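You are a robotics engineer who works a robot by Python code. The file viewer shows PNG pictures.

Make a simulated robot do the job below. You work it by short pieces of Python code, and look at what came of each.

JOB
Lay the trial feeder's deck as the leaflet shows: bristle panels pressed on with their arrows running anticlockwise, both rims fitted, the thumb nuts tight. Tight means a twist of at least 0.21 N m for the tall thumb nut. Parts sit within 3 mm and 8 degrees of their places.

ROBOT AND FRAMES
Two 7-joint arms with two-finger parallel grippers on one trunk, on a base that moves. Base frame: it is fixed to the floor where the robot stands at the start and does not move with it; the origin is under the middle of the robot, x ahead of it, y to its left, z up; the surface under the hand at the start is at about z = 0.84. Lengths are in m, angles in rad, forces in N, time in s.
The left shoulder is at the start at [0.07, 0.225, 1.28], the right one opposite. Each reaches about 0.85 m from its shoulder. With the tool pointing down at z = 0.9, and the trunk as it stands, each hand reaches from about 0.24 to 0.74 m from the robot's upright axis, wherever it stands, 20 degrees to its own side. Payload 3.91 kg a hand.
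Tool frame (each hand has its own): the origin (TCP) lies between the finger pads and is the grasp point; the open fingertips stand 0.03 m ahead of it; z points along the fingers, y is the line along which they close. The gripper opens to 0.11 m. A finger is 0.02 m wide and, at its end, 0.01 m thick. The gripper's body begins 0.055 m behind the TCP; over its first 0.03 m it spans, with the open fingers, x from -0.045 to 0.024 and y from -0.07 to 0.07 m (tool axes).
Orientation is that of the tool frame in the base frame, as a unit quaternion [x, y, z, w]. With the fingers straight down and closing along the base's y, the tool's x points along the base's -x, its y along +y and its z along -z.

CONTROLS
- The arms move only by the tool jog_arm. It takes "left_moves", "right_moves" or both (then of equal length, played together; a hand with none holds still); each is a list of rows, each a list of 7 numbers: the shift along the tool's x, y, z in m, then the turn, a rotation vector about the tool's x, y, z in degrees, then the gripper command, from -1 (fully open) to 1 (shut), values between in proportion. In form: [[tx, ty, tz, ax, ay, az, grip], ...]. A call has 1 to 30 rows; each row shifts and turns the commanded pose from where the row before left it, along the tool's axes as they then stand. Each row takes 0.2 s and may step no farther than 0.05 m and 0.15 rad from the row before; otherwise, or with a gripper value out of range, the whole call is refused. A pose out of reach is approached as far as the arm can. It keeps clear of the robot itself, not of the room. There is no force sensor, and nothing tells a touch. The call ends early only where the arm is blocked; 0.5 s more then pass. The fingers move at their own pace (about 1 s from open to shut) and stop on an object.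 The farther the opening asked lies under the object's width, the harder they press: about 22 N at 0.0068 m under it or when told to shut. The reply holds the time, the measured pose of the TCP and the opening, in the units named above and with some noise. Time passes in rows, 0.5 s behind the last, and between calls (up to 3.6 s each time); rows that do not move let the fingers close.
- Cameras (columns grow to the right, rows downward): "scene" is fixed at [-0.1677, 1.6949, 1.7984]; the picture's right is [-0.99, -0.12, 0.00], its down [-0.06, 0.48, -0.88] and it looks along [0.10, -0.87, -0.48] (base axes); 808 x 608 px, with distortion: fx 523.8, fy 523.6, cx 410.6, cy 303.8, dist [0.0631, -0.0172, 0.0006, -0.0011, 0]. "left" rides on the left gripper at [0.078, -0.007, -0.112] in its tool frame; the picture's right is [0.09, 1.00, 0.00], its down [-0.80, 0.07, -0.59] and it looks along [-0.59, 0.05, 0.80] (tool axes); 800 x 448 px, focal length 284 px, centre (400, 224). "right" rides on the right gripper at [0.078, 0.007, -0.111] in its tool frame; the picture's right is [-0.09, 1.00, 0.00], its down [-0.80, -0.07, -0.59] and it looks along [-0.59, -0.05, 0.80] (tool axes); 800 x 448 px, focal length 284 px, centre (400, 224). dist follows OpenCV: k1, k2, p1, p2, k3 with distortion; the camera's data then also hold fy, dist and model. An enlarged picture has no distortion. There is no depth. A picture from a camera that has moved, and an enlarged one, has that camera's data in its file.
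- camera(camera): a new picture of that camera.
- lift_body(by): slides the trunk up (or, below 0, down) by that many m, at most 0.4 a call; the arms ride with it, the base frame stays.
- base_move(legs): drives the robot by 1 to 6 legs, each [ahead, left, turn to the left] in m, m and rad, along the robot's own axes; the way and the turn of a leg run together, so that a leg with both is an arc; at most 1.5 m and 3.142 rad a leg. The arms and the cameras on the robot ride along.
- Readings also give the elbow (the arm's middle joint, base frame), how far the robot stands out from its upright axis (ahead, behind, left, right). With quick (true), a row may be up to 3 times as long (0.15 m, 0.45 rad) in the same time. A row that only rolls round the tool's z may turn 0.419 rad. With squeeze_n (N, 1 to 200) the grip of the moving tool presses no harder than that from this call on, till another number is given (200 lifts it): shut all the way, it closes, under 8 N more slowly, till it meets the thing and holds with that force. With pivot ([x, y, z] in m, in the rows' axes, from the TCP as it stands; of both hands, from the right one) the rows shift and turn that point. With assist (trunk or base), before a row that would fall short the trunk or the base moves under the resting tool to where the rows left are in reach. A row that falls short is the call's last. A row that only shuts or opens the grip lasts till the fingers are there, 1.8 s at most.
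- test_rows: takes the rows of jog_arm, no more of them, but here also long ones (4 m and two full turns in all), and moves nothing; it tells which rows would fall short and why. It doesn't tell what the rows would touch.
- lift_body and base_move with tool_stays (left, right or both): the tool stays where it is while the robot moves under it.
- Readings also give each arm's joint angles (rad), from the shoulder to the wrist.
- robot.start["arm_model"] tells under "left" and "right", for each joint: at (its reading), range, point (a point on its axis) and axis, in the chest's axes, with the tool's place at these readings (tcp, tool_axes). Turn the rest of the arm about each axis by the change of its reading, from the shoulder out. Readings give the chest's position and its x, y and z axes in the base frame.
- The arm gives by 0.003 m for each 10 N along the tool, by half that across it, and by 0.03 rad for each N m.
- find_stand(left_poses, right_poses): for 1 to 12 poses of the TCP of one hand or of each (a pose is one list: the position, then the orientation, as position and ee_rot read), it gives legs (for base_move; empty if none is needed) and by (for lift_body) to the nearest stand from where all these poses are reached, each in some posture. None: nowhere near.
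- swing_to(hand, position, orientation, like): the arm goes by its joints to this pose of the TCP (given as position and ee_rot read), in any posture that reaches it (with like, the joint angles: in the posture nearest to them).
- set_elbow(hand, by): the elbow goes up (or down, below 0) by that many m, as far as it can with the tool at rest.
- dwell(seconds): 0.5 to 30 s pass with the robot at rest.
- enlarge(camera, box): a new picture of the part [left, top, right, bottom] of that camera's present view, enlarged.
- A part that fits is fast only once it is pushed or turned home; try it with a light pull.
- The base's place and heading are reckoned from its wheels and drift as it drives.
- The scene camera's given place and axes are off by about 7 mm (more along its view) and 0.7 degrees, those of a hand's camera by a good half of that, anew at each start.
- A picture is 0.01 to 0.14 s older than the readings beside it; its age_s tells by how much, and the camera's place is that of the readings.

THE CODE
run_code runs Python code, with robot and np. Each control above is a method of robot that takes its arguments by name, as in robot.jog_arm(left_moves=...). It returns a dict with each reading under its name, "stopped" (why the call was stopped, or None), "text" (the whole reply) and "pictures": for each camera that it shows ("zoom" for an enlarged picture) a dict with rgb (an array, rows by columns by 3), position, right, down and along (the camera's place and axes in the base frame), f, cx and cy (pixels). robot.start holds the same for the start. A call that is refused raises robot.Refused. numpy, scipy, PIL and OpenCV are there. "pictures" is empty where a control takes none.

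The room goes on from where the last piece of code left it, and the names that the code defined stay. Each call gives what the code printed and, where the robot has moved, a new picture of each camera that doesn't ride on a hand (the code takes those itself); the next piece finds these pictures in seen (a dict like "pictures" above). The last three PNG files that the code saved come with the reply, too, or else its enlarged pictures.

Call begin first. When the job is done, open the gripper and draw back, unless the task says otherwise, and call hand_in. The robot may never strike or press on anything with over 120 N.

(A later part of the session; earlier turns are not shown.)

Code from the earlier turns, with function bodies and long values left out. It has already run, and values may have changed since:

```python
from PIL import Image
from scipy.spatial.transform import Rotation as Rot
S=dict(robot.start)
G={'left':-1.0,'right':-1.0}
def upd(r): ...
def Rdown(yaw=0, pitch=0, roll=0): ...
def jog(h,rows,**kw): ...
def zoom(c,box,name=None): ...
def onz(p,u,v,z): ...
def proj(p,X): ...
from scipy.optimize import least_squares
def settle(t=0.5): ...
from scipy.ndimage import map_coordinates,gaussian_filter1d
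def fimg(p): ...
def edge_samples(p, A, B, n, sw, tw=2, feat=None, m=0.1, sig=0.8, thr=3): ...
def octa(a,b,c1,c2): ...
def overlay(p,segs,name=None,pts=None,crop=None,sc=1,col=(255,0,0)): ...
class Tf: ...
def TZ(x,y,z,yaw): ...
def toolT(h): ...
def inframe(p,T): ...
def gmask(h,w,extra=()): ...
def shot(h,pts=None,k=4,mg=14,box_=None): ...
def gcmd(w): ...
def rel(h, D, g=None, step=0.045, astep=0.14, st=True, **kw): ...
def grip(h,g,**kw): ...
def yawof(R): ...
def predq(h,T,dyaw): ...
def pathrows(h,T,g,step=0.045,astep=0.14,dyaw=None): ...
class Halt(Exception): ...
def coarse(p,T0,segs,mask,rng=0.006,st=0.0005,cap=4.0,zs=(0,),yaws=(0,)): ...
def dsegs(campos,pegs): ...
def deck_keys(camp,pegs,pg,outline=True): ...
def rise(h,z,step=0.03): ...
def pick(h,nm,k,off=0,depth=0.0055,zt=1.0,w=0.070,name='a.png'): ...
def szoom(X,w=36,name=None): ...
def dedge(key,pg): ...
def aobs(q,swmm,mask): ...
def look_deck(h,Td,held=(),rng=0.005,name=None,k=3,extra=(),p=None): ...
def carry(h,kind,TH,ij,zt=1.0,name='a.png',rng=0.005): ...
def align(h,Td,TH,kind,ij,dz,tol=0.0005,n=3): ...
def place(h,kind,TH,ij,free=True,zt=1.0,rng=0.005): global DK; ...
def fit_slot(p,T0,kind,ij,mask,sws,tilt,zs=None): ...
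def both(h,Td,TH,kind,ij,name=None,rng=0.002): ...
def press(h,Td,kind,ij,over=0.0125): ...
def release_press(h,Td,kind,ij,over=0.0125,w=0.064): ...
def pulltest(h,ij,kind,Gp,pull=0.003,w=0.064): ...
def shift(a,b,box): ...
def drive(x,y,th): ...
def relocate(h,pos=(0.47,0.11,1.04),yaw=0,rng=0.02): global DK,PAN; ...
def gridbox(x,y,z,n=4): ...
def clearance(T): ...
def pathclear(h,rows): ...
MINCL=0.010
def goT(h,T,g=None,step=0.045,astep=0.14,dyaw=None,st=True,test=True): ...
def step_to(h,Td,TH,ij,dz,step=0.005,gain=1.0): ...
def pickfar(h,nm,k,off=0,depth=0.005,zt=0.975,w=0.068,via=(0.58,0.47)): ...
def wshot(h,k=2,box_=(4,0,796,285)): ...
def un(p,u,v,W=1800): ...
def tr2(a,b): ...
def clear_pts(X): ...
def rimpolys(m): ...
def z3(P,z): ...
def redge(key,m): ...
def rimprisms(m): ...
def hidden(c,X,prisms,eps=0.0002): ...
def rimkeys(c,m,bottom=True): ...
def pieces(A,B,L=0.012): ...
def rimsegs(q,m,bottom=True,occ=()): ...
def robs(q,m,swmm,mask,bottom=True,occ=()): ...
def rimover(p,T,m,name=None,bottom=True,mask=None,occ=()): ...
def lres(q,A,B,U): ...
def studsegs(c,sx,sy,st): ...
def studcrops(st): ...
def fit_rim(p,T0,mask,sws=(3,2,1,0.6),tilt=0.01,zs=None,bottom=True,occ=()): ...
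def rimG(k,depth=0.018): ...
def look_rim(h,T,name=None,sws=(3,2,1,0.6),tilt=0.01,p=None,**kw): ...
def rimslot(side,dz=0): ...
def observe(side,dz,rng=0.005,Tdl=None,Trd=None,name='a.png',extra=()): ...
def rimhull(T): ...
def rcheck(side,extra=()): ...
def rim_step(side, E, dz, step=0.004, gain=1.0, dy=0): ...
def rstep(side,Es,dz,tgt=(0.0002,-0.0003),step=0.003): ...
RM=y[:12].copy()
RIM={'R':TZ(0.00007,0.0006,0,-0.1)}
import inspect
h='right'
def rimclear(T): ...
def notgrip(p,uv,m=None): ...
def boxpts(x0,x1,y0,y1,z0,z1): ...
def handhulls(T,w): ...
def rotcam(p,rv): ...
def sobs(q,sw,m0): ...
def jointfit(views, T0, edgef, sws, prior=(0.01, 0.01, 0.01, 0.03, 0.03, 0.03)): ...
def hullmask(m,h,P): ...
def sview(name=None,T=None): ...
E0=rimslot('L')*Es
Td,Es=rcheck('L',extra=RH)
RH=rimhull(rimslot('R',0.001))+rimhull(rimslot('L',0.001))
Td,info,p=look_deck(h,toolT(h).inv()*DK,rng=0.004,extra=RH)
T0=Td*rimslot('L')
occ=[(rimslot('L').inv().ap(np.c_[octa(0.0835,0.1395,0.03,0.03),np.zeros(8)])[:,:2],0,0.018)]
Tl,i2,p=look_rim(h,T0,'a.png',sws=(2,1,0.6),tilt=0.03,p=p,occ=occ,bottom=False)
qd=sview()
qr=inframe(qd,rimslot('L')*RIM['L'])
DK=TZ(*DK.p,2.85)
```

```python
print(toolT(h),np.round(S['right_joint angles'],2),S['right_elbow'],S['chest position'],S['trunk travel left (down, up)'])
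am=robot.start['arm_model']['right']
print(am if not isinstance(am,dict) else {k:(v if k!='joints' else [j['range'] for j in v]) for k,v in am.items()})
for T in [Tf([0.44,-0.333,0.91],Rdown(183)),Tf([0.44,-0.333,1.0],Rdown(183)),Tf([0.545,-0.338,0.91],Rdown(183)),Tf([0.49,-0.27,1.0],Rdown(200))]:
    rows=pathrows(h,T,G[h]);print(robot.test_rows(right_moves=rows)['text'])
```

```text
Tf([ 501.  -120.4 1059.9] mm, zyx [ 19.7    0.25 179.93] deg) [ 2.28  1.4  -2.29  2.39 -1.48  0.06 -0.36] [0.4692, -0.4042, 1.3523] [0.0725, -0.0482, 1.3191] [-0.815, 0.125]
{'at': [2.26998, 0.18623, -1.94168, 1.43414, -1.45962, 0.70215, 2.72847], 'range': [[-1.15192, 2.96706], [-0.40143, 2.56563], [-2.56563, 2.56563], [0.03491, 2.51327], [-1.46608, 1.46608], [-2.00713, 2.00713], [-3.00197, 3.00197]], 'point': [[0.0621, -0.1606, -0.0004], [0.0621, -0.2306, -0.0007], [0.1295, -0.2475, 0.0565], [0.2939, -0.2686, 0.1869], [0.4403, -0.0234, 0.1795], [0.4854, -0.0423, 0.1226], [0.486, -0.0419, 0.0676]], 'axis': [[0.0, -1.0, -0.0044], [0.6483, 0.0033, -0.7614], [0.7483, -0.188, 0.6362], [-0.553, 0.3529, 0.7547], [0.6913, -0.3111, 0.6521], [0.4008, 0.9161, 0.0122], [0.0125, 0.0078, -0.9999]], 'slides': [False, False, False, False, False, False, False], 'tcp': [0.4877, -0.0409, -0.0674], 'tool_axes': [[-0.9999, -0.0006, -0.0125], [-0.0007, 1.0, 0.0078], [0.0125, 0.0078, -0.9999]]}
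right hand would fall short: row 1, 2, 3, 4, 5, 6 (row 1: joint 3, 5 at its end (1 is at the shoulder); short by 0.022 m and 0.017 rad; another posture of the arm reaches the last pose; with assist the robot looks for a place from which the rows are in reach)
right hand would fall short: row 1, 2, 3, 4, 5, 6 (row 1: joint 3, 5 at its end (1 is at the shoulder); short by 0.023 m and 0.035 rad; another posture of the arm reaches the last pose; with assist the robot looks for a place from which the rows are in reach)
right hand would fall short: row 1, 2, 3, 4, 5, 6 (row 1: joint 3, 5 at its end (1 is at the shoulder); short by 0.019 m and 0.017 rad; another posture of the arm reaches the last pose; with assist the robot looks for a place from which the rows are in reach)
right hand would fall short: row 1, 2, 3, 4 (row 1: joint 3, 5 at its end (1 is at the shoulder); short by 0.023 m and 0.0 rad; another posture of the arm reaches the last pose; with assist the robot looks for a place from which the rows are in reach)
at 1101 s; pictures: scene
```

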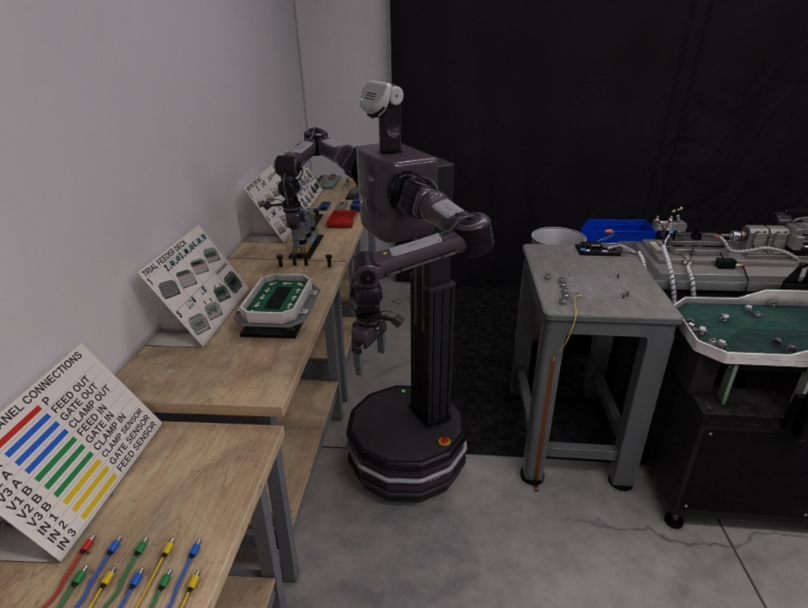

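```python
STUD={'NR':(-0.106,-0.07),'FR':(0.106,-0.07),'NL':(-0.106,0.07),'FL':(0.106,0.07)}
tg={k:DK.ap([*v,0.075]) for k,v in STUD.items()};tg.update({k+'hi':DK.ap([*v,0.125]) for k,v in STUD.items()})
tg.update(n4=[0.44,-0.333,0.912],n4hi=[0.44,-0.333,1.01],n3=[0.545,-0.338,0.912],n1=[0.65,-0.313,0.912],mid=[0.45,-0.15,1.02])
for dz in(0,0.06,0.11):
    print('trunk',dz)
    for k,X in tg.items():
        q,e=predq(h,Tf(np.array(X)-[0,0,dz],Rdown(183)),183-yawof(toolT(h).R)%360);print('  ',k,np.round(q,2),round(e,4))
```

```text
trunk 0
   NR [ 1.78  0.59 -2.12  2.23 -1.13 -0.11  0.54] 0.0
   FR [ 1.77  0.69 -2.14  1.61 -1.13  0.14 -0.12] 0.0001
   NL [ 1.75  0.16 -2.04  1.78 -1.11  0.09  0.57] 0.0001
   FL [ 1.69  0.23 -2.13  1.15 -1.13  0.32 -0.06] 0.0002
   NRhi [ 1.94  0.61 -2.08  2.3  -1.16  0.04  0.6 ] 0.0
   FRhi [ 1.9   0.71 -2.16  1.66 -1.19  0.22 -0.1 ] 0.0001
   NLhi [ 1.88  0.18 -2.01  1.84 -1.13  0.2   0.61] 0.0001
   FLhi [ 1.81  0.24 -2.14  1.21 -1.17  0.39 -0.04] 0.0002
   n4 [ 1.52  2.23 -2.16  2.25 -1.04 -0.35 -1.11] 0.0001
   n4hi [ 1.43  2.36 -1.72  2.44 -1.34 -0.12 -0.96] 0.0002
   n3 [ 1.68  1.96 -2.15  1.94 -1.14 -0.21 -1.07] 0.0
   n1 [ 1.75  1.6  -2.23  1.6  -1.1  -0.02 -1.02] 0.0
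   mid [ 1.76  1.53 -1.94  2.51 -1.47 -0.13 -0.05] 0.0308
trunk 0.06
   NR [ 1.59  0.57 -2.14  2.1  -1.07 -0.25  0.44] 0.0001
   FR [ 1.62  0.65 -2.14  1.51 -1.04  0.07 -0.16] 0.0005
   NL [ 1.58  0.14 -2.07  1.67 -1.08 -0.03  0.49] 0.0001
   FL [ 1.57  0.18 -2.18  1.04 -1.03  0.3  -0.08] 0.0004
   NRhi [ 1.75  0.59 -2.12  2.21 -1.12 -0.14  0.53] 0.0
   FRhi [ 1.76  0.68 -2.16  1.6  -1.1   0.14 -0.12] 0.0008
   NLhi [ 1.72  0.16 -2.05  1.76 -1.11  0.07  0.56] 0.0001
   FLhi [ 1.68  0.22 -2.15  1.14 -1.1   0.32 -0.06] 0.0007
   n4 [ 1.56  2.07 -2.41  2.1  -0.8  -0.39 -1.16] 0.0001
   n4hi [ 1.49  2.29 -1.99  2.33 -1.17 -0.29 -1.05] 0.0001
   n3 [ 1.64  1.81 -2.36  1.83 -0.88 -0.19 -1.07] 0.0001
   n1 [ 1.54  1.46 -2.26  1.5  -0.85  0.04 -0.97] 0.0001
   mid [ 1.78  1.47 -2.24  2.42 -1.24 -0.32 -0.14] 0.0001
trunk 0.11
   NR [ 1.44  0.55 -2.15  1.98 -1.01 -0.34  0.34] 0.0001
   FR [ 1.49  0.62 -2.11  1.4  -0.98  0.03 -0.21] 0.0001
   NL [ 1.45  0.13 -2.08  1.55 -1.04 -0.11  0.4 ] 0.0001
   FL [ 1.43  0.13 -2.14  0.89 -1.02  0.25 -0.16] 0.0003
   NRhi [ 1.59  0.57 -2.14  2.1  -1.07 -0.25  0.44] 0.0001
   FRhi [ 1.62  0.65 -2.14  1.51 -1.04  0.07 -0.16] 0.0005
   NLhi [ 1.58  0.14 -2.07  1.67 -1.08 -0.03  0.49] 0.0001
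   FLhi [ 1.57  0.18 -2.18  1.04 -1.03  0.3  -0.08] 0.0004
   n4 [ 2.16  2.57 -2.57  1.91 -1.11 -0.66 -1.59] 0.0595
   n4hi [ 1.52  2.2  -2.21  2.22 -0.99 -0.37 -1.12] 0.0001
   n3 [ 1.41  1.6  -2.39  1.71 -0.6  -0.12 -0.97] 0.0001
   n1 [ 1.34  1.33 -2.24  1.38 -0.68  0.09 -0.91] 0.0001
   mid [ 1.61  1.39 -2.27  2.3  -1.05 -0.42 -0.23] 0.0001
at 1101 s; pictures: none, as the robot has not moved
```

```python
r=upd(robot.lift_body(by=0.06,tool_stays='right'));settle();print(r['stopped'],toolT(h),np.round(S['right_joint angles'],2),S['chest position'])
goT(h,Tf([0.50,-0.16,1.02],Rdown(210)),step=0.03)
goT(h,Tf([0.49,-0.27,1.0],Rdown(260)),step=0.04)
print(toolT(h),np.round(S['right_joint angles'],2))
pn1=wshot(h,3);Image.fromarray(pn1['rgb'][::-1,::-1]).resize((1980,int(pn1['rgb'].shape[0]*1980/pn1['rgb'].shape[1])),Image.LANCZOS).save('a.png')
zoom('scene',[150,255,250,345],'b.png');
szoom([0.44,-0.333,0.87],60,'c.png');
```

```text
None Tf([ 500.6 -120.1 1059.4] mm, zyx [ 19.7    0.25 179.93] deg) [ 2.16  1.35 -2.43  2.33 -1.28 -0.1  -0.4 ] [0.0725, -0.0487, 1.3782]
Tf([ 489.9 -268.2 1000.1] mm, zyx [  79.54   -0.15 -179.82] deg) [ 1.57  1.97 -2.03  2.26 -1.2  -0.28 -2.13]
at 1108 s; pictures: scene, a.png, b.png, c.png
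```

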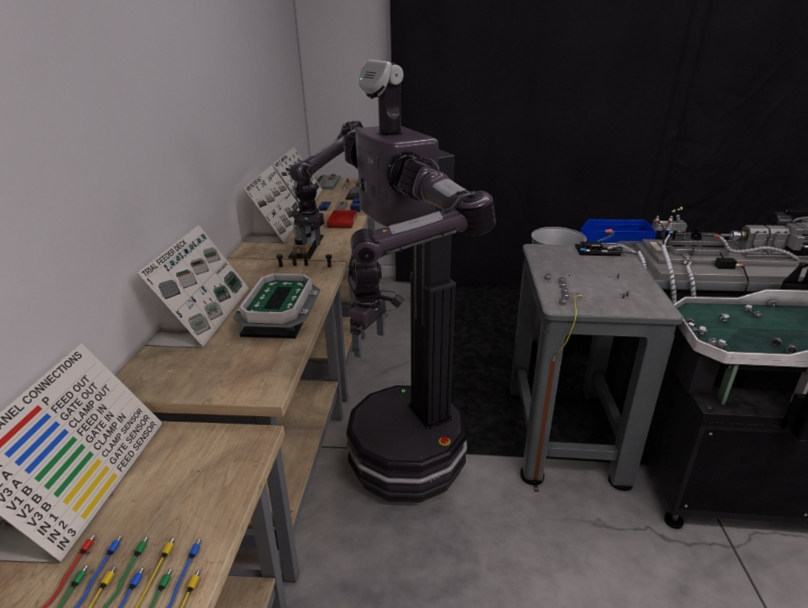

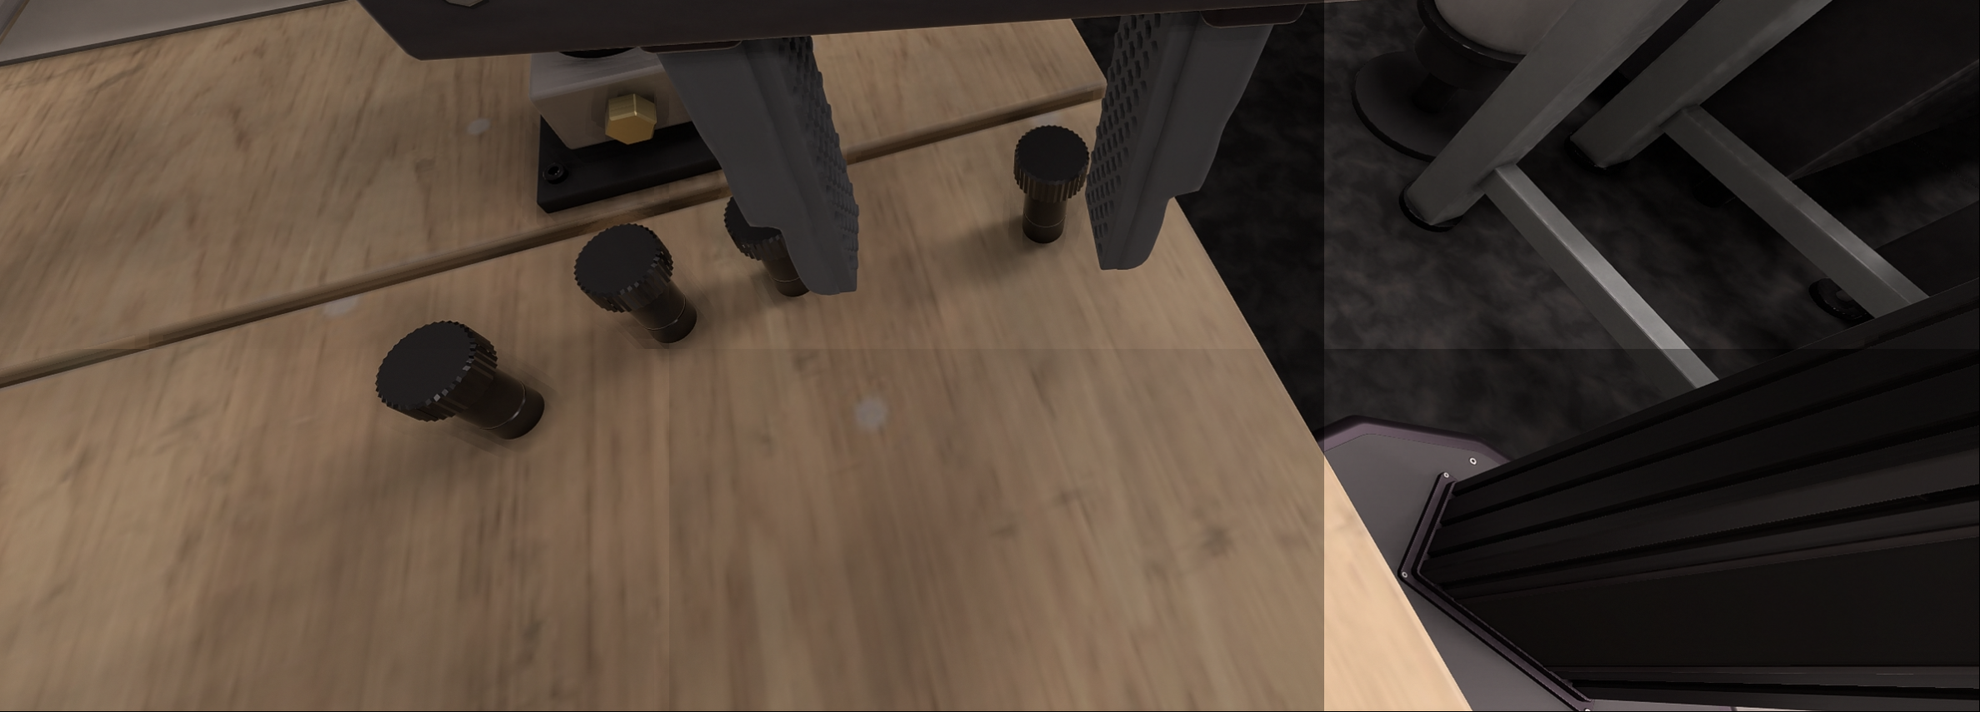

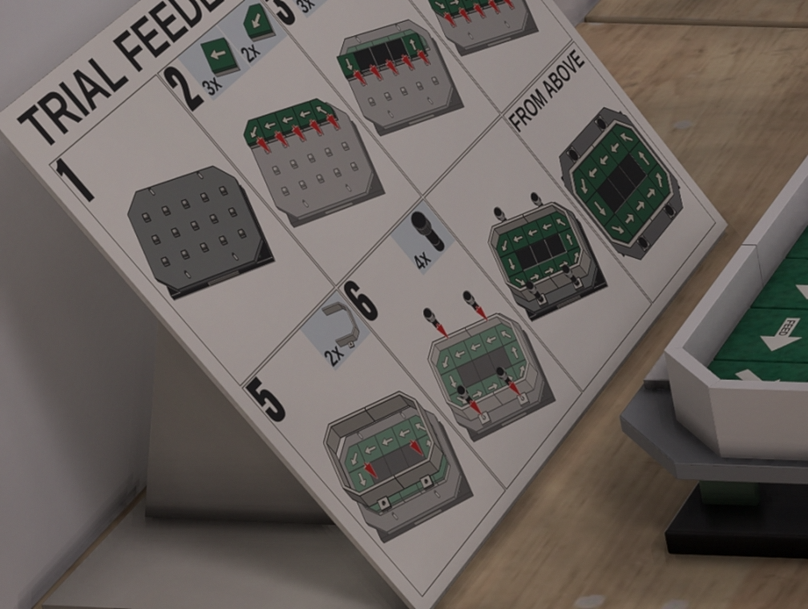

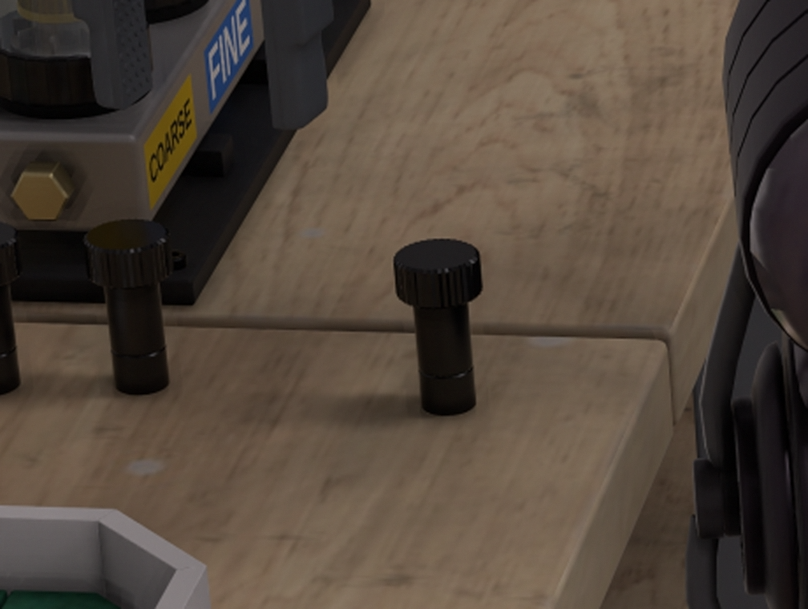

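```python
NM=np.array([0.0085,0.0138,0.054,0.012])  # shank r, head r, height, head height
def nutsegs(c,m):
    # silhouette pieces in the nut frame (origin at the foot's centre); each (key,A,B,outward)
    Rs,Rh,Ht,Hh=m;out=[];rho=np.hypot(c[0],c[1]);a0=np.arctan2(c[1],c[0])
    def P(r,a,z): return np.array([r*np.cos(a),r*np.sin(a),z])
    def hid(X):  # hidden by or overlapping the head
        d=c-X;ts=[(z-X[2])/d[2] for z in np.linspace(Ht-Hh,Ht,5)]
        return min(np.hypot(*(X+d*t)[:2]) for t in ts)<Rh+0.0012
    if rho>Rh*1.05:
        b=np.arccos(Rs/rho);bh=np.arccos(Rh/rho)
        for s in(1,-1):
            for i,z in enumerate(np.arange(0.003,Ht-Hh,0.003)):
                X=P(Rs,a0+s*b,z)
                if not hid(X): out.append((('s',s,i),X-[0,0,0.001],X+[0,0,0.001],P(1,a0+s*b,0)))
            for i,f in enumerate((0.25,0.5,0.75)):
                X=P(Rh,a0+s*bh,Ht-Hh*f);out.append((('h',s,i),X-[0,0,0.001],X+[0,0,0.001],P(1,a0+s*bh,0)))
        for i,f in enumerate(np.linspace(-0.85,0.85,9)):
            a=a0+f*b;X=P(Rs,a,0);t=P(0.0007,a+np.pi/2,0)
            if not hid(X): out.append((('f',0,i),X-t,X+t,P(1,a,0)))
        for i,f in enumerate(np.linspace(-0.93,0.93,23)):
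            a=a0+np.pi+f*(np.pi-bh);X=P(Rh,a,Ht);t=P(0.0007,a+np.pi/2,0);out.append((('t',0,i),X-t,X+t,P(1,a,0)))
        for i,f in enumerate((-0.9,-0.8,-0.7,-0.6,0.6,0.7,0.8,0.9)):
            a=a0+f*bh;X=P(Rh,a,Ht-Hh);t=P(0.0007,a+np.pi/2,0)
            if abs(Rh*np.sin(f*bh))>Rs+0.001: out.append((('u',0,i),X-t,X+t,P(1,a,0)))
    return out
def nobs(q,m,swmm,mask=None,kinds='shftu',pol=True,thr=3):
    ob=[]
    for key,A,B,n in nutsegs(q['position'],m):
        if key[0] not in kinds: continue
        sw=max(2,int(swmm*q['f']/np.linalg.norm(q['position']-A)/1000))
        a,b,o=proj(q,np.array([A,B,A+0.001*n]));t=b-a;s_=np.sign((o-a)@[-t[1],t[0]])
        ft=(lambda v,s:s_*gaussian_filter1d(v.mean(-1),s,axis=1,order=1)) if pol else None
        e=edge_samples(q,A,B,1,sw,thr=thr,m=0.5,tw=3,sig=1.0,feat=ft)
        if len(e) and mask is not None: e=e[notgrip(q,e,mask)]
        if len(e): ob.append((key,e[0]))
    return ob
def nres(q,m,ob):
    D={k:(A,B) for k,A,B,n in nutsegs_all(q['position'],m)}
    A=np.array([D[k][0] for k,e in ob]);B=np.array([D[k][1] for k,e in ob]);U=np.array([e for k,e in ob])
    n=np.cross(A-q['position'],B-q['position']);a=n@q['right'];b=n@q['down'];c=n@q['along']
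    return (a*(U[:,0]-q['cx'])+b*(U[:,1]-q['cy'])+c*q['f'])/np.hypot(a,b)
_src=inspect.getsource(nutsegs).replace('def nutsegs','def nutsegs_all').replace('if not hid(X): ','').replace('if abs(Rh*np.sin(f*bh))>Rs+0.001: ','').replace('np.arange(0.003,Ht-Hh,0.003)','np.arange(0.003,0.06,0.003)')
exec(_src)
goT(h,Tf([0.52,-0.27,0.99],Rdown(190)),step=0.04)
pn2=wshot(h,3);Image.fromarray(pn2['rgb'][::-1,::-1]).resize((1980,int(pn2['rgb'].shape[0]*1980/pn2['rgb'].shape[1])),Image.LANCZOS).save('a.png')
# first guess from the head tops in the first view
H_,W_=pn1['rgb'].shape[:2];k=W_/1980
NUT={n:onz(pn1,W_-u*k,H_-v*k,0.8965) for n,(u,v) in {1:(427,364),2:(617,257),3:(757,218),4:(1051,152)}.items()};print(NUT)
segs=[]
for n,X in NUT.items():
    T=TZ(X[0],X[1],0.8425,0);segs+=[(T.ap(A),T.ap(B)) for k,A,B,_ in nutsegs(T.inv().ap(pn1['position']),NM)]
im=overlay(pn1,segs)[::-1,::-1];Image.fromarray(im[100:600,400:1400]).resize((2000,1000)).save('b.png')
```

```text
{1: array([ 0.6495, -0.3145,  0.8965]), 2: array([ 0.5954, -0.3367,  0.8965]), 3: array([ 0.5494, -0.3394,  0.8965]), 4: array([ 0.4427, -0.3388,  0.8965])}
at 1111 s; pictures: scene, a.png, b.png
```

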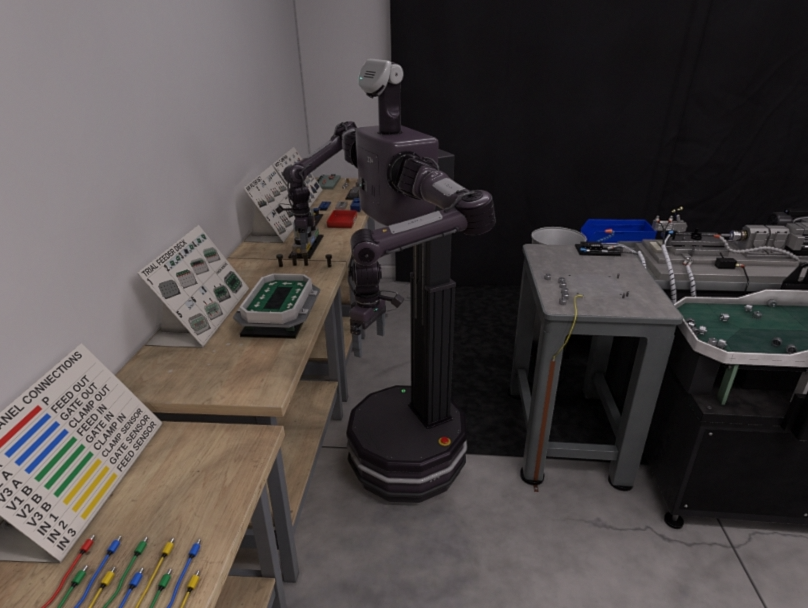

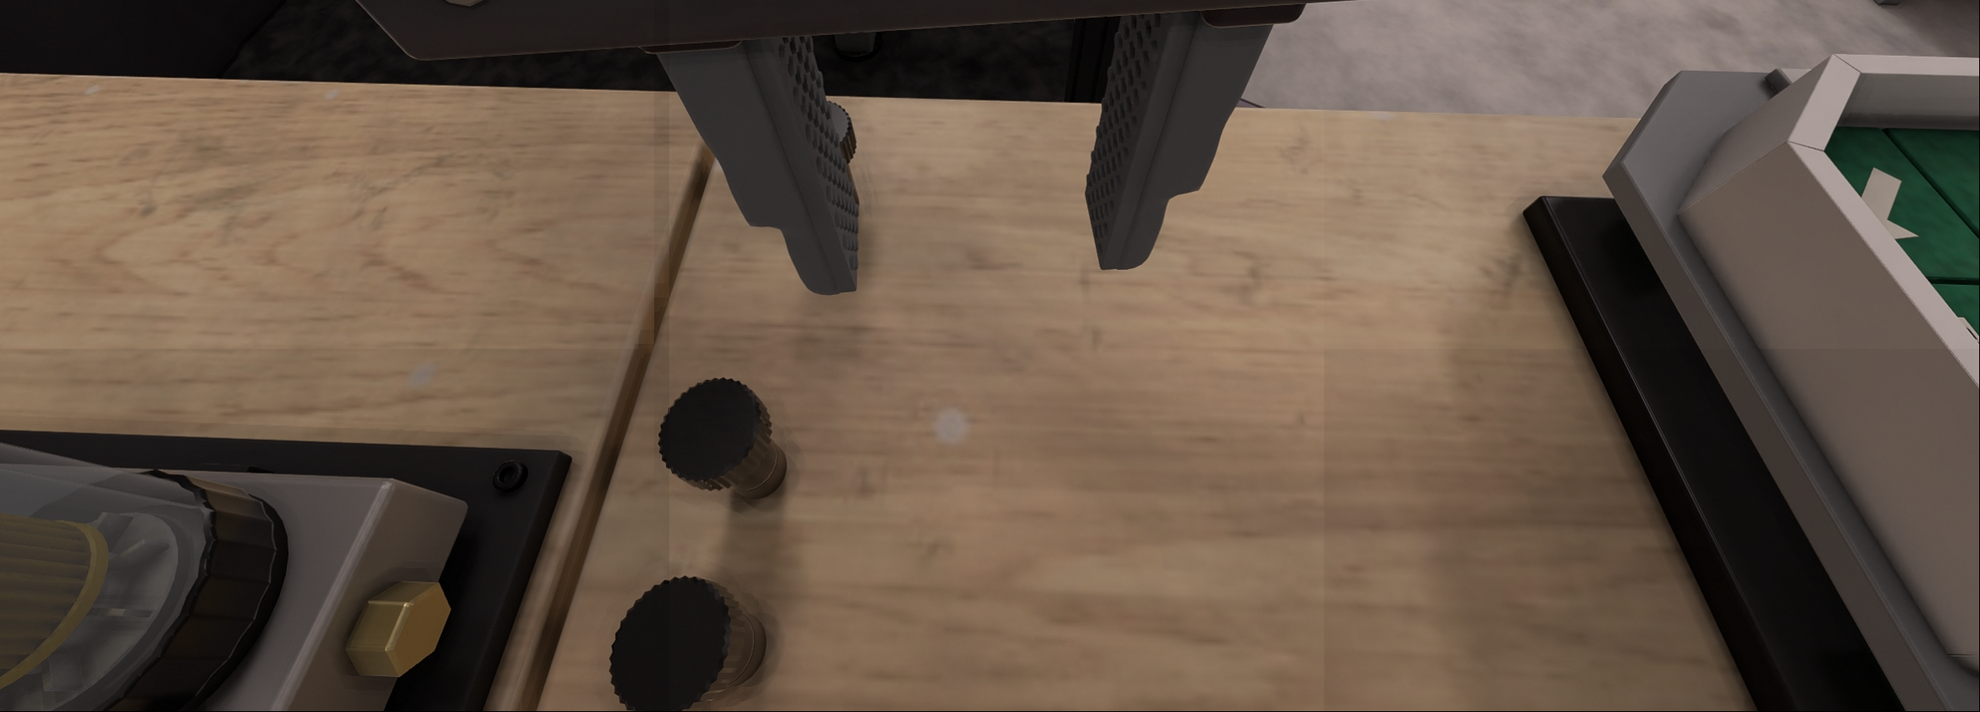

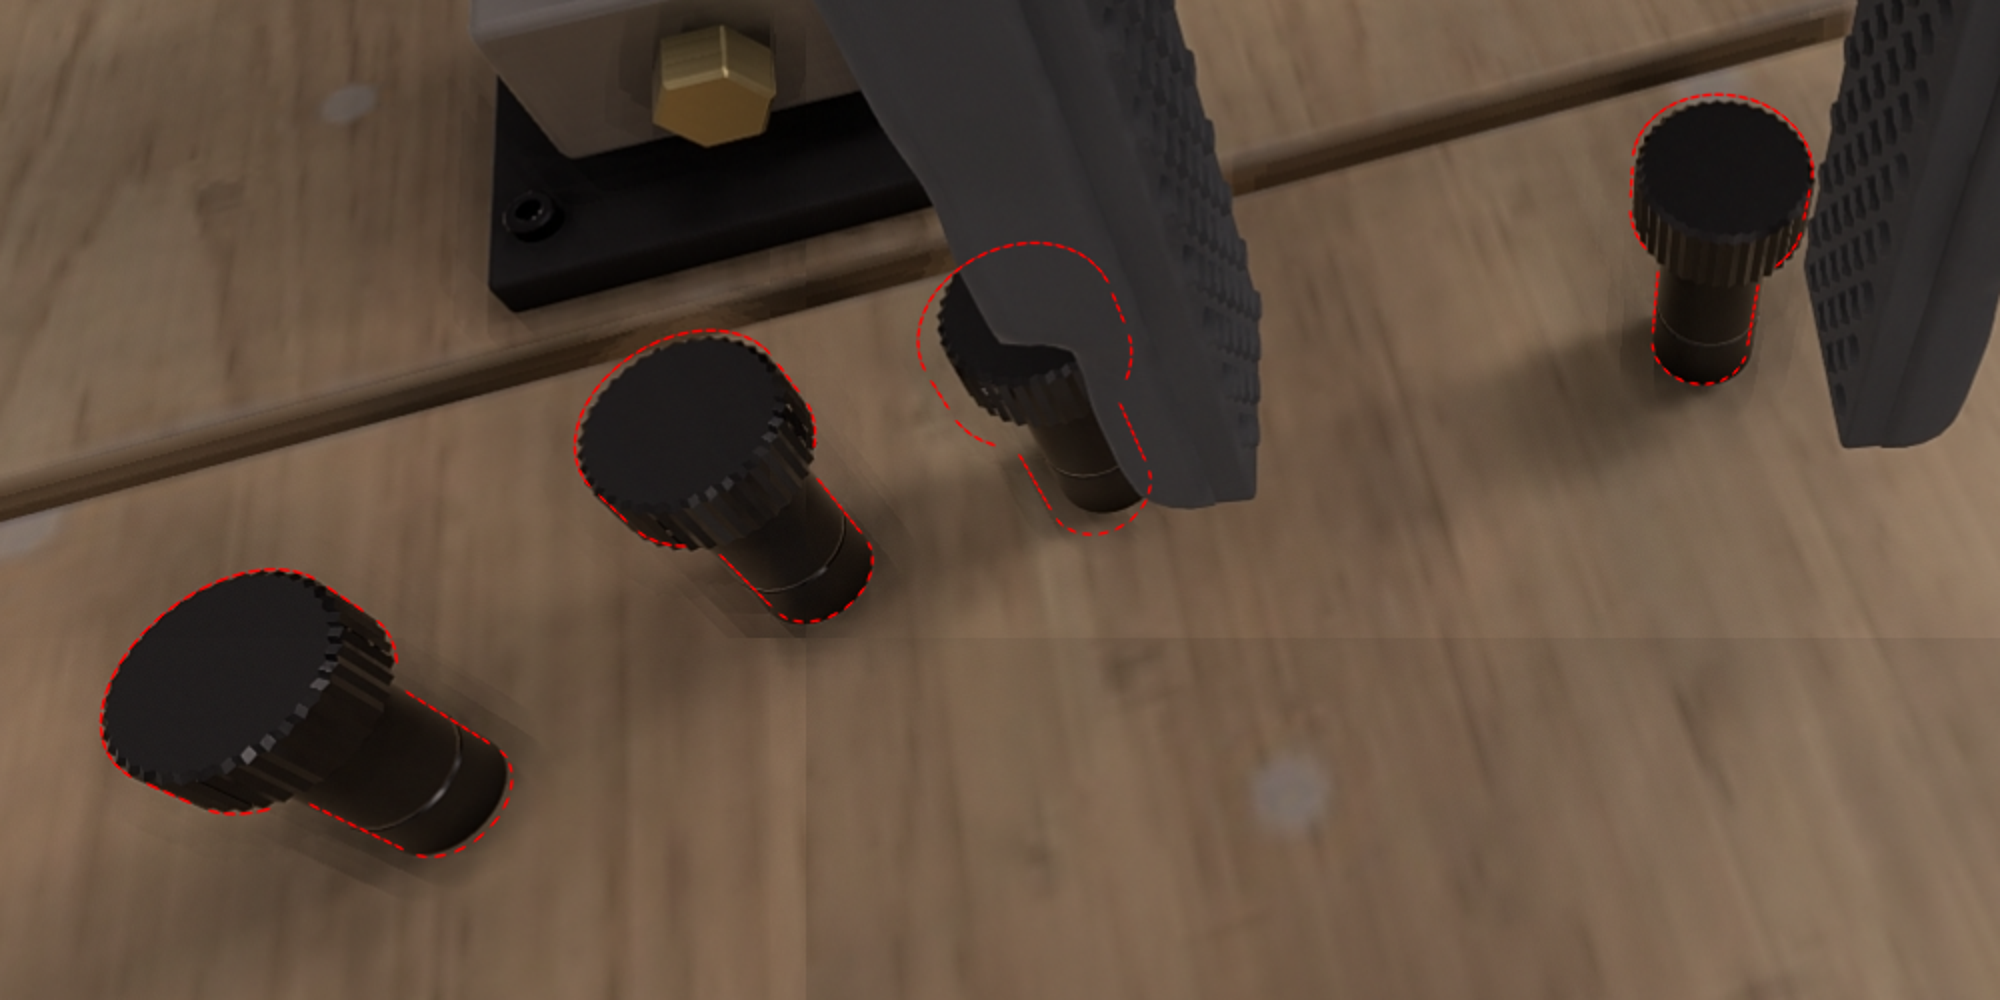

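```python
NUT[3]=np.array([0.5465,-0.3435,0.8965])
goT(h,Tf([NUT[4][0],NUT[4][1],0.945],Rdown(215)),step=0.03,g=gcmd(0.05))
print(toolT(h),np.round(S['right_joint angles'],2))
pn3=wshot(h,5,(290,90,520,285))
mk=gmask(h,S[h+'_gripper_width'])
views=[(pn1,[1,2,3,4]),(pn2,[2,3]),(pn3,[4])]
for p,_ in views: fimg(p)
x=np.r_[NM,0.8425,np.array([NUT[n][:2] for n in(1,2,3,4)]).ravel(),np.zeros(9)]
def fr(x,vi,n): return inframe(views[vi][0],TZ(x[3+2*n]+x[13+3*vi],x[4+2*n]+x[14+3*vi],x[4]+x[15+3*vi],0))
for sw in(4,2.5,1.5,1):
    OB=[(vi,n,nobs(fr(x,vi,n),x[:4],sw,mk)) for vi,(p,ns) in enumerate(views) for n in ns]
    f=lambda x:np.r_[np.concatenate([nres(fr(x,vi,n),x[:4],ob) for vi,n,ob in OB if ob]),x[13:]/0.0007,(x[4]-0.8425)/0.001]
    s=least_squares(f,x,loss='soft_l1',x_scale=0.001,max_nfev=12);x=s.x
print(np.round(x*1000,2),[len(o[2]) for o in OB],np.median(np.abs(s.fun)))
print(np.round(np.sqrt(np.diag(np.linalg.pinv(s.jac.T@s.jac)))*1000,2))
NM=x[:4].copy();NUT={n:np.array([x[3+2*n],x[4+2*n],x[4]]) for n in(1,2,3,4)}
q=fr(x,2,4);im=overlay(q,[(A,B) for k,A,B,_ in nutsegs(q['position'],NM)],pts=[e for k,e in OB[-1][2]])[::-1,::-1];Image.fromarray(im).save('a.png')
```

```text
Tf([ 442.4 -337.8  945. ] mm, zyx [ 35.02   0.14 179.93] deg) [ 1.47  2.15 -2.25  2.15 -0.87 -0.35 -1.72]
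[   8.67   13.73   52.2    10.74  842.33  650.27 -314.83  595.53 -336.    547.07 -342.24  442.72 -338.02   -0.22   -0.11    1.     -0.16    0.65   -0.19
    0.43   -0.43   -0.63] [62, 60, 12, 50, 35, 48, 49] 0.3030297593314535
[0.06 0.06 0.26 0.25 0.9  0.65 0.58 0.51 0.63 0.47 0.65 0.61 0.64 0.47 0.54 0.66 0.5  0.53 0.59 0.49 0.56 0.57]
at 1113 s; pictures: scene, a.png
```

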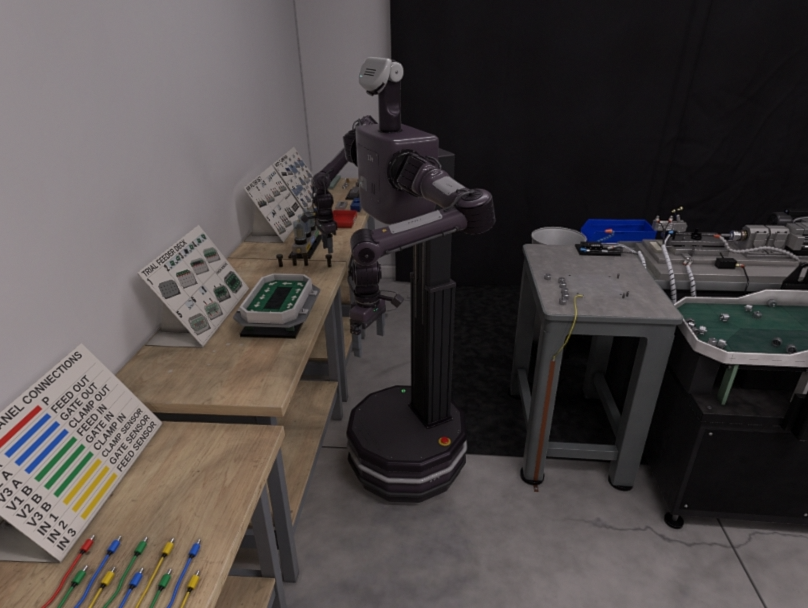

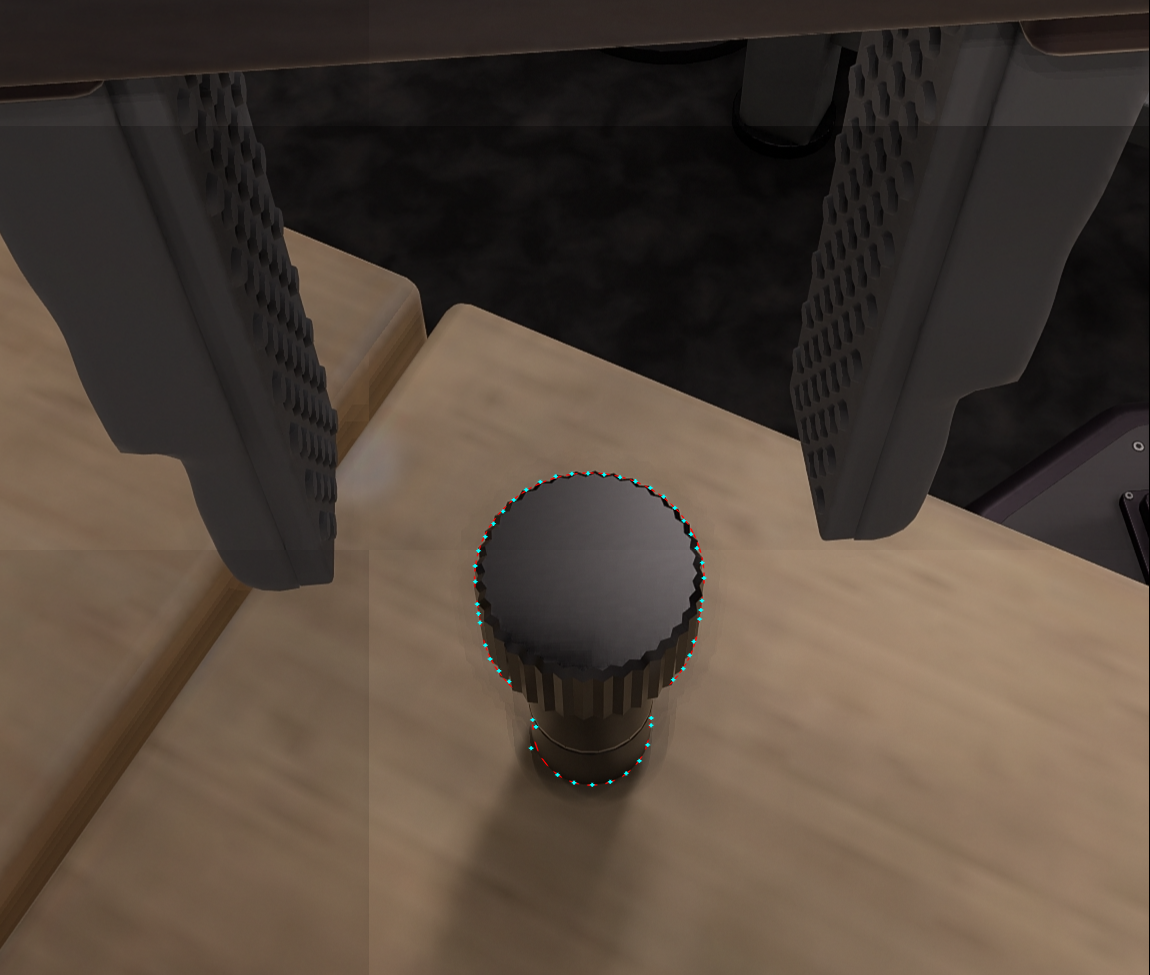

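```python
I3=Rot.identity()
NBOX=(325,110,480,285)
def fit_nut(p,T0,mask,sws=(2,1.2,0.8),prior=(0.005,0.005,0.001,0.002,0.002),kinds='shftu',pol=True):
    fimg(p);d=np.zeros(5)
    for sw in sws:
        ob=nobs(inframe(p,T0.d(np.r_[d,0])),NM,sw,mask,kinds,pol)
        if len(ob)<6: return None,dict(n=len(ob))
        s=least_squares(lambda d:np.r_[nres(inframe(p,T0.d(np.r_[d,0])),NM,ob)/0.8,d/np.array(prior)],d,loss='soft_l1',x_scale=0.001,max_nfev=12);d=s.x
    sd=np.sqrt(np.diag(np.linalg.pinv(s.jac.T@s.jac)))
    return T0.d(np.r_[d,0]),dict(n=len(ob),med=round(float(np.median(np.abs(s.fun[:-5]))*0.8),2),sd=np.round(sd*1000,2),ob=ob)
def look_nut(T0,name=None,p=None,extra=(),**kw):
    if p is None: p=shot(h,k=5,box_=list(NBOX))
    m=gmask(h,S[h+'_gripper_width'],extra);T,info=fit_nut(p,T0,m,**kw);ob=info.pop('ob',[])
    if name:
        q=inframe(p,T or T0);im=overlay(q,[(A,B) for k,A,B,_ in nutsegs(q['position'],NM)],pts=[e for k,e in ob])[::-1,::-1];Image.fromarray(im).save(name)
    return T,info,p
def nutT(n): return TZ(*NUT[n],0)
def roll(deg,dz=0,g=None,astep=22,st=True,**kw):
    if g is not None: G[h]=g
    n=max(1,int(np.ceil(abs(deg)/astep)))
    r=jog(h,[[0,0,dz/n,0,0,deg/n,float(G[h])]]*n,**kw)
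    if st: settle()
    return r
ZN=0.053+0.030-0.014  # the foot's distance ahead of the TCP
def hd(T): return np.round(T.ap([0,0,0.047])*1000,2)
Tn,info,p=look_nut(toolT(h).inv()*nutT(4));print(Tn,info)
rel(h,Tf([Tn.p[0],Tn.p[1],Tn.p[2]-ZN],I3),g=gcmd(0.044),step=0.008)
Tn,info,p=look_nut(toolT(h).inv()*nutT(4),'a.png');print(Tn,hd(Tn),info,toolT(h))
roll(90)
Tn,info,p=look_nut(toolT(h).inv()*nutT(4),'b.png');print(Tn,hd(Tn),info,toolT(h),np.round(S['right_joint angles'],2))
szoom([0.4427,-0.338,0.89],60,'c.png');
```

```text
Tf([  1.39  -1.76 102.54] mm, zyx [  35.02    0.02 -179.63] deg) {'n': 48, 'med': 0.52, 'sd': array([0.1 , 0.07, 0.24, 1.51, 1.59])}
Tf([-0.02  1.05 69.45] mm, zyx [  35.02    0.1  -179.74] deg) [-0.21  1.18 22.45] {'n': 54, 'med': 0.9, 'sd': array([0.08, 0.07, 0.18, 1.43, 1.61])} Tf([ 442.9 -335.   911.4] mm, zyx [ 35.02   0.25 179.96] deg)
Tf([ 1.41  1.65 70.02] mm, zyx [ -55.03    0.21 -179.84] deg) [ 1.42  1.87 23.02] {'n': 52, 'med': 0.71, 'sd': array([0.07, 0.08, 0.18, 1.4 , 1.36])} Tf([ 441.5 -336.7  912. ] mm, zyx [-55.03  -0.   179.74] deg) [ 1.21  1.92 -2.23  2.08 -0.59 -0.3  -0.06]
at 1117 s; pictures: scene, a.png, b.png, c.png
```

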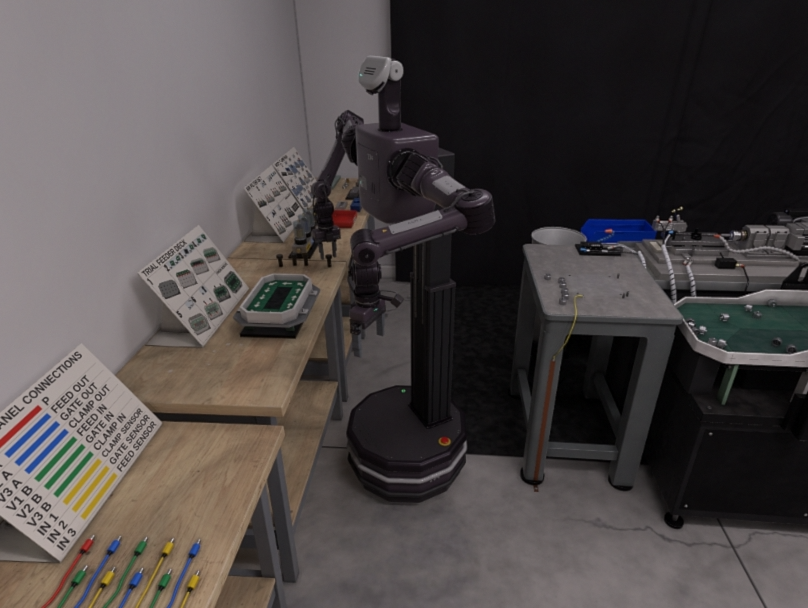

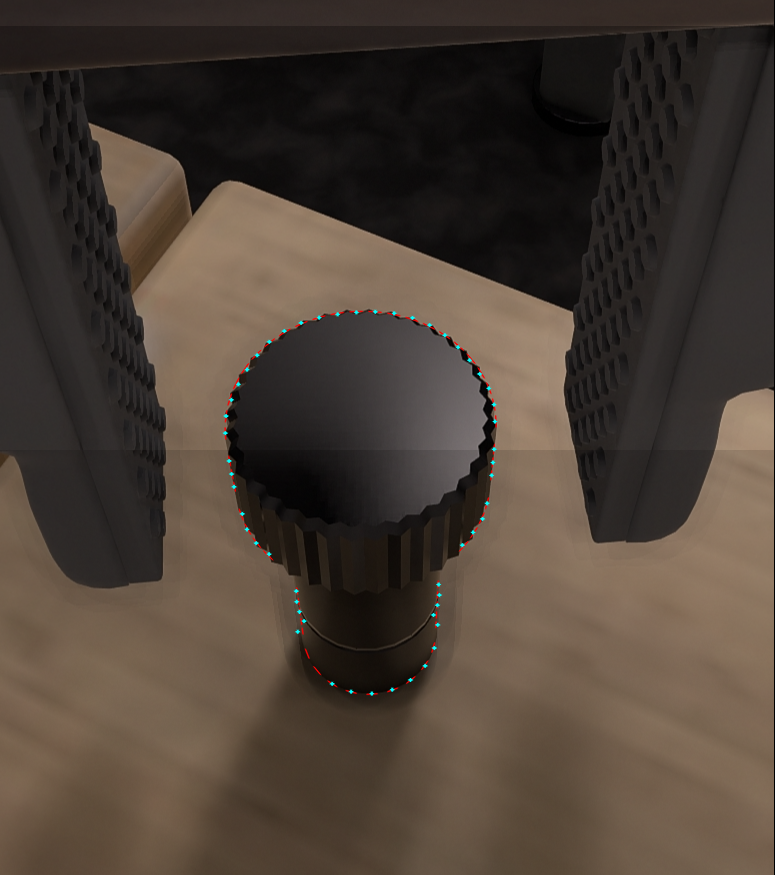

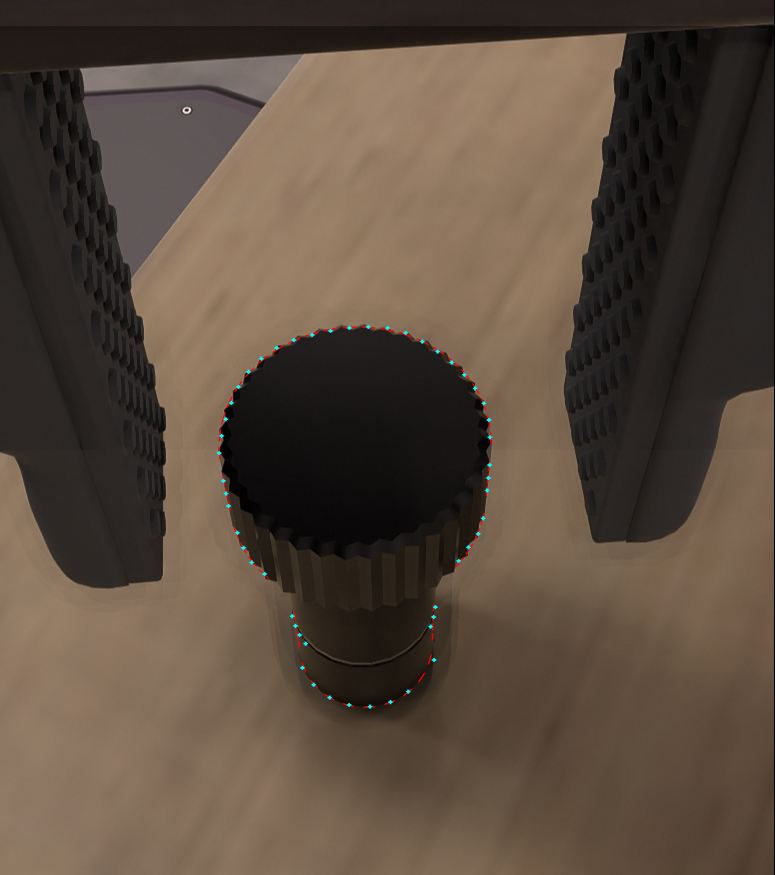

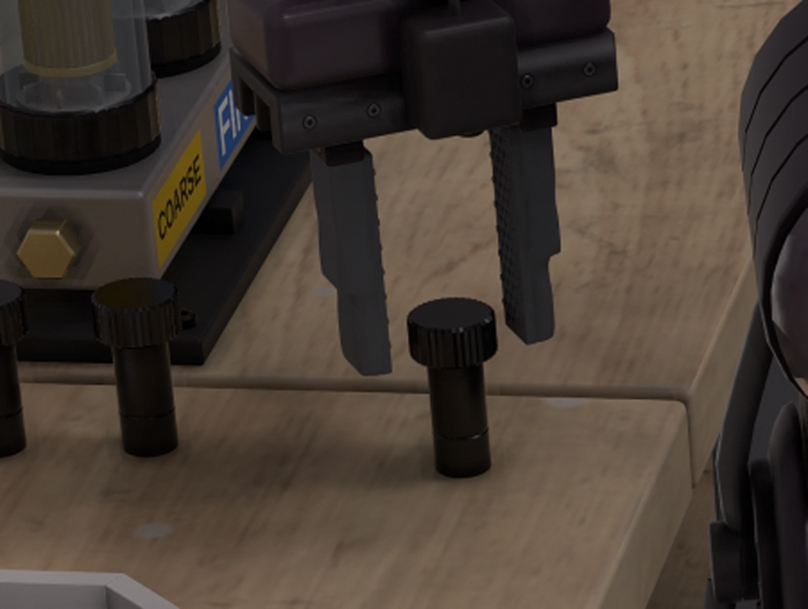

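```python
def roll(deg,dz=0,g=None,astep=22,st=True,**kw):
    if g is not None: G[h]=g
    n=max(1,int(np.ceil(abs(deg)/astep)));rows=[[0,0,dz/n,0,0,deg/n,float(G[h])]]*n
    cl=pathclear(h,rows)
    if min(cl.values())<MINCL: raise Halt('clearance %s'%cl)
    r=jog(h,rows,**kw)
    if st: settle()
    return r
rec=[]
for a in(0,-40,-40,-40,-40,40,40,40):
    if a: roll(a)
    Tn,info,p=look_nut(toolT(h).inv()*nutT(4));rec.append((yawof(toolT(h).R),Tn))
    print(round(yawof(toolT(h).R),1),hd(Tn),np.round(Tn.p*1000,2),toolT(h),np.round(S['right_joint angles'],3))
```

```text
125.0 [ 1.44  1.87 22.99] [ 1.46  1.63 69.99] Tf([ 441.5 -336.7  912. ] mm, zyx [-55.03  -0.   179.74] deg) [ 1.21   1.92  -2.234  2.077 -0.593 -0.304 -0.061]
164.7 [ 0.39  1.64 22.35] [ 0.55  1.34 69.35] Tf([ 441.4 -336.7  911.5] mm, zyx [-15.29   0.3  179.61] deg) [ 1.065  1.878 -2.136  2.075 -0.543 -0.295 -0.719]
-155.3 [-0.13  1.08 22.05] [ 0.17  0.9  69.05] Tf([ 443.5 -336.3  910.6] mm, zyx [ 24.71   0.36 179.96] deg) [ 0.939  1.855 -2.044  2.077 -0.508 -0.283 -1.395]
-115.1 [-0.86  0.5  22.59] [-0.71  0.67 69.59] Tf([ 442.9 -335.4  911.1] mm, zyx [  64.93    0.29 -179.82] deg) [ 0.892  1.845 -2.012  2.075 -0.485 -0.278 -2.089]
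-75.2 [-0.64 -0.54 22.97] [-0.48 -0.35 69.97] Tf([ 442.8 -335.3  911.3] mm, zyx [ 104.79    0.3  -179.8 ] deg) [ 0.822  1.841 -1.951  2.082 -0.475 -0.279 -2.77 ]
-114.9 [-0.7   0.44 22.85] [-0.8   0.4  69.85] Tf([ 442.3 -336.4  911.8] mm, zyx [ 65.09  -0.1  179.94] deg) [ 0.942  1.862 -2.051  2.08  -0.494 -0.283 -2.103]
-155.2 [ 0.35  1.23 22.22] [ 0.48  1.2  69.22] Tf([ 441.9 -335.7  910.9] mm, zyx [  24.82    0.09 -179.86] deg) [ 0.97   1.864 -2.07   2.077 -0.508 -0.283 -1.405]
165.1 [ 0.82  1.43 22.37] [ 1.1   1.49 69.37] Tf([ 442.5 -335.6  910.6] mm, zyx [ -14.93    0.36 -179.93] deg) [ 1.011  1.874 -2.096  2.077 -0.525 -0.278 -0.721]
at 1126 s; pictures: scene, 2997_zoom.png, 2998_zoom.png, 2999_zoom.png
```

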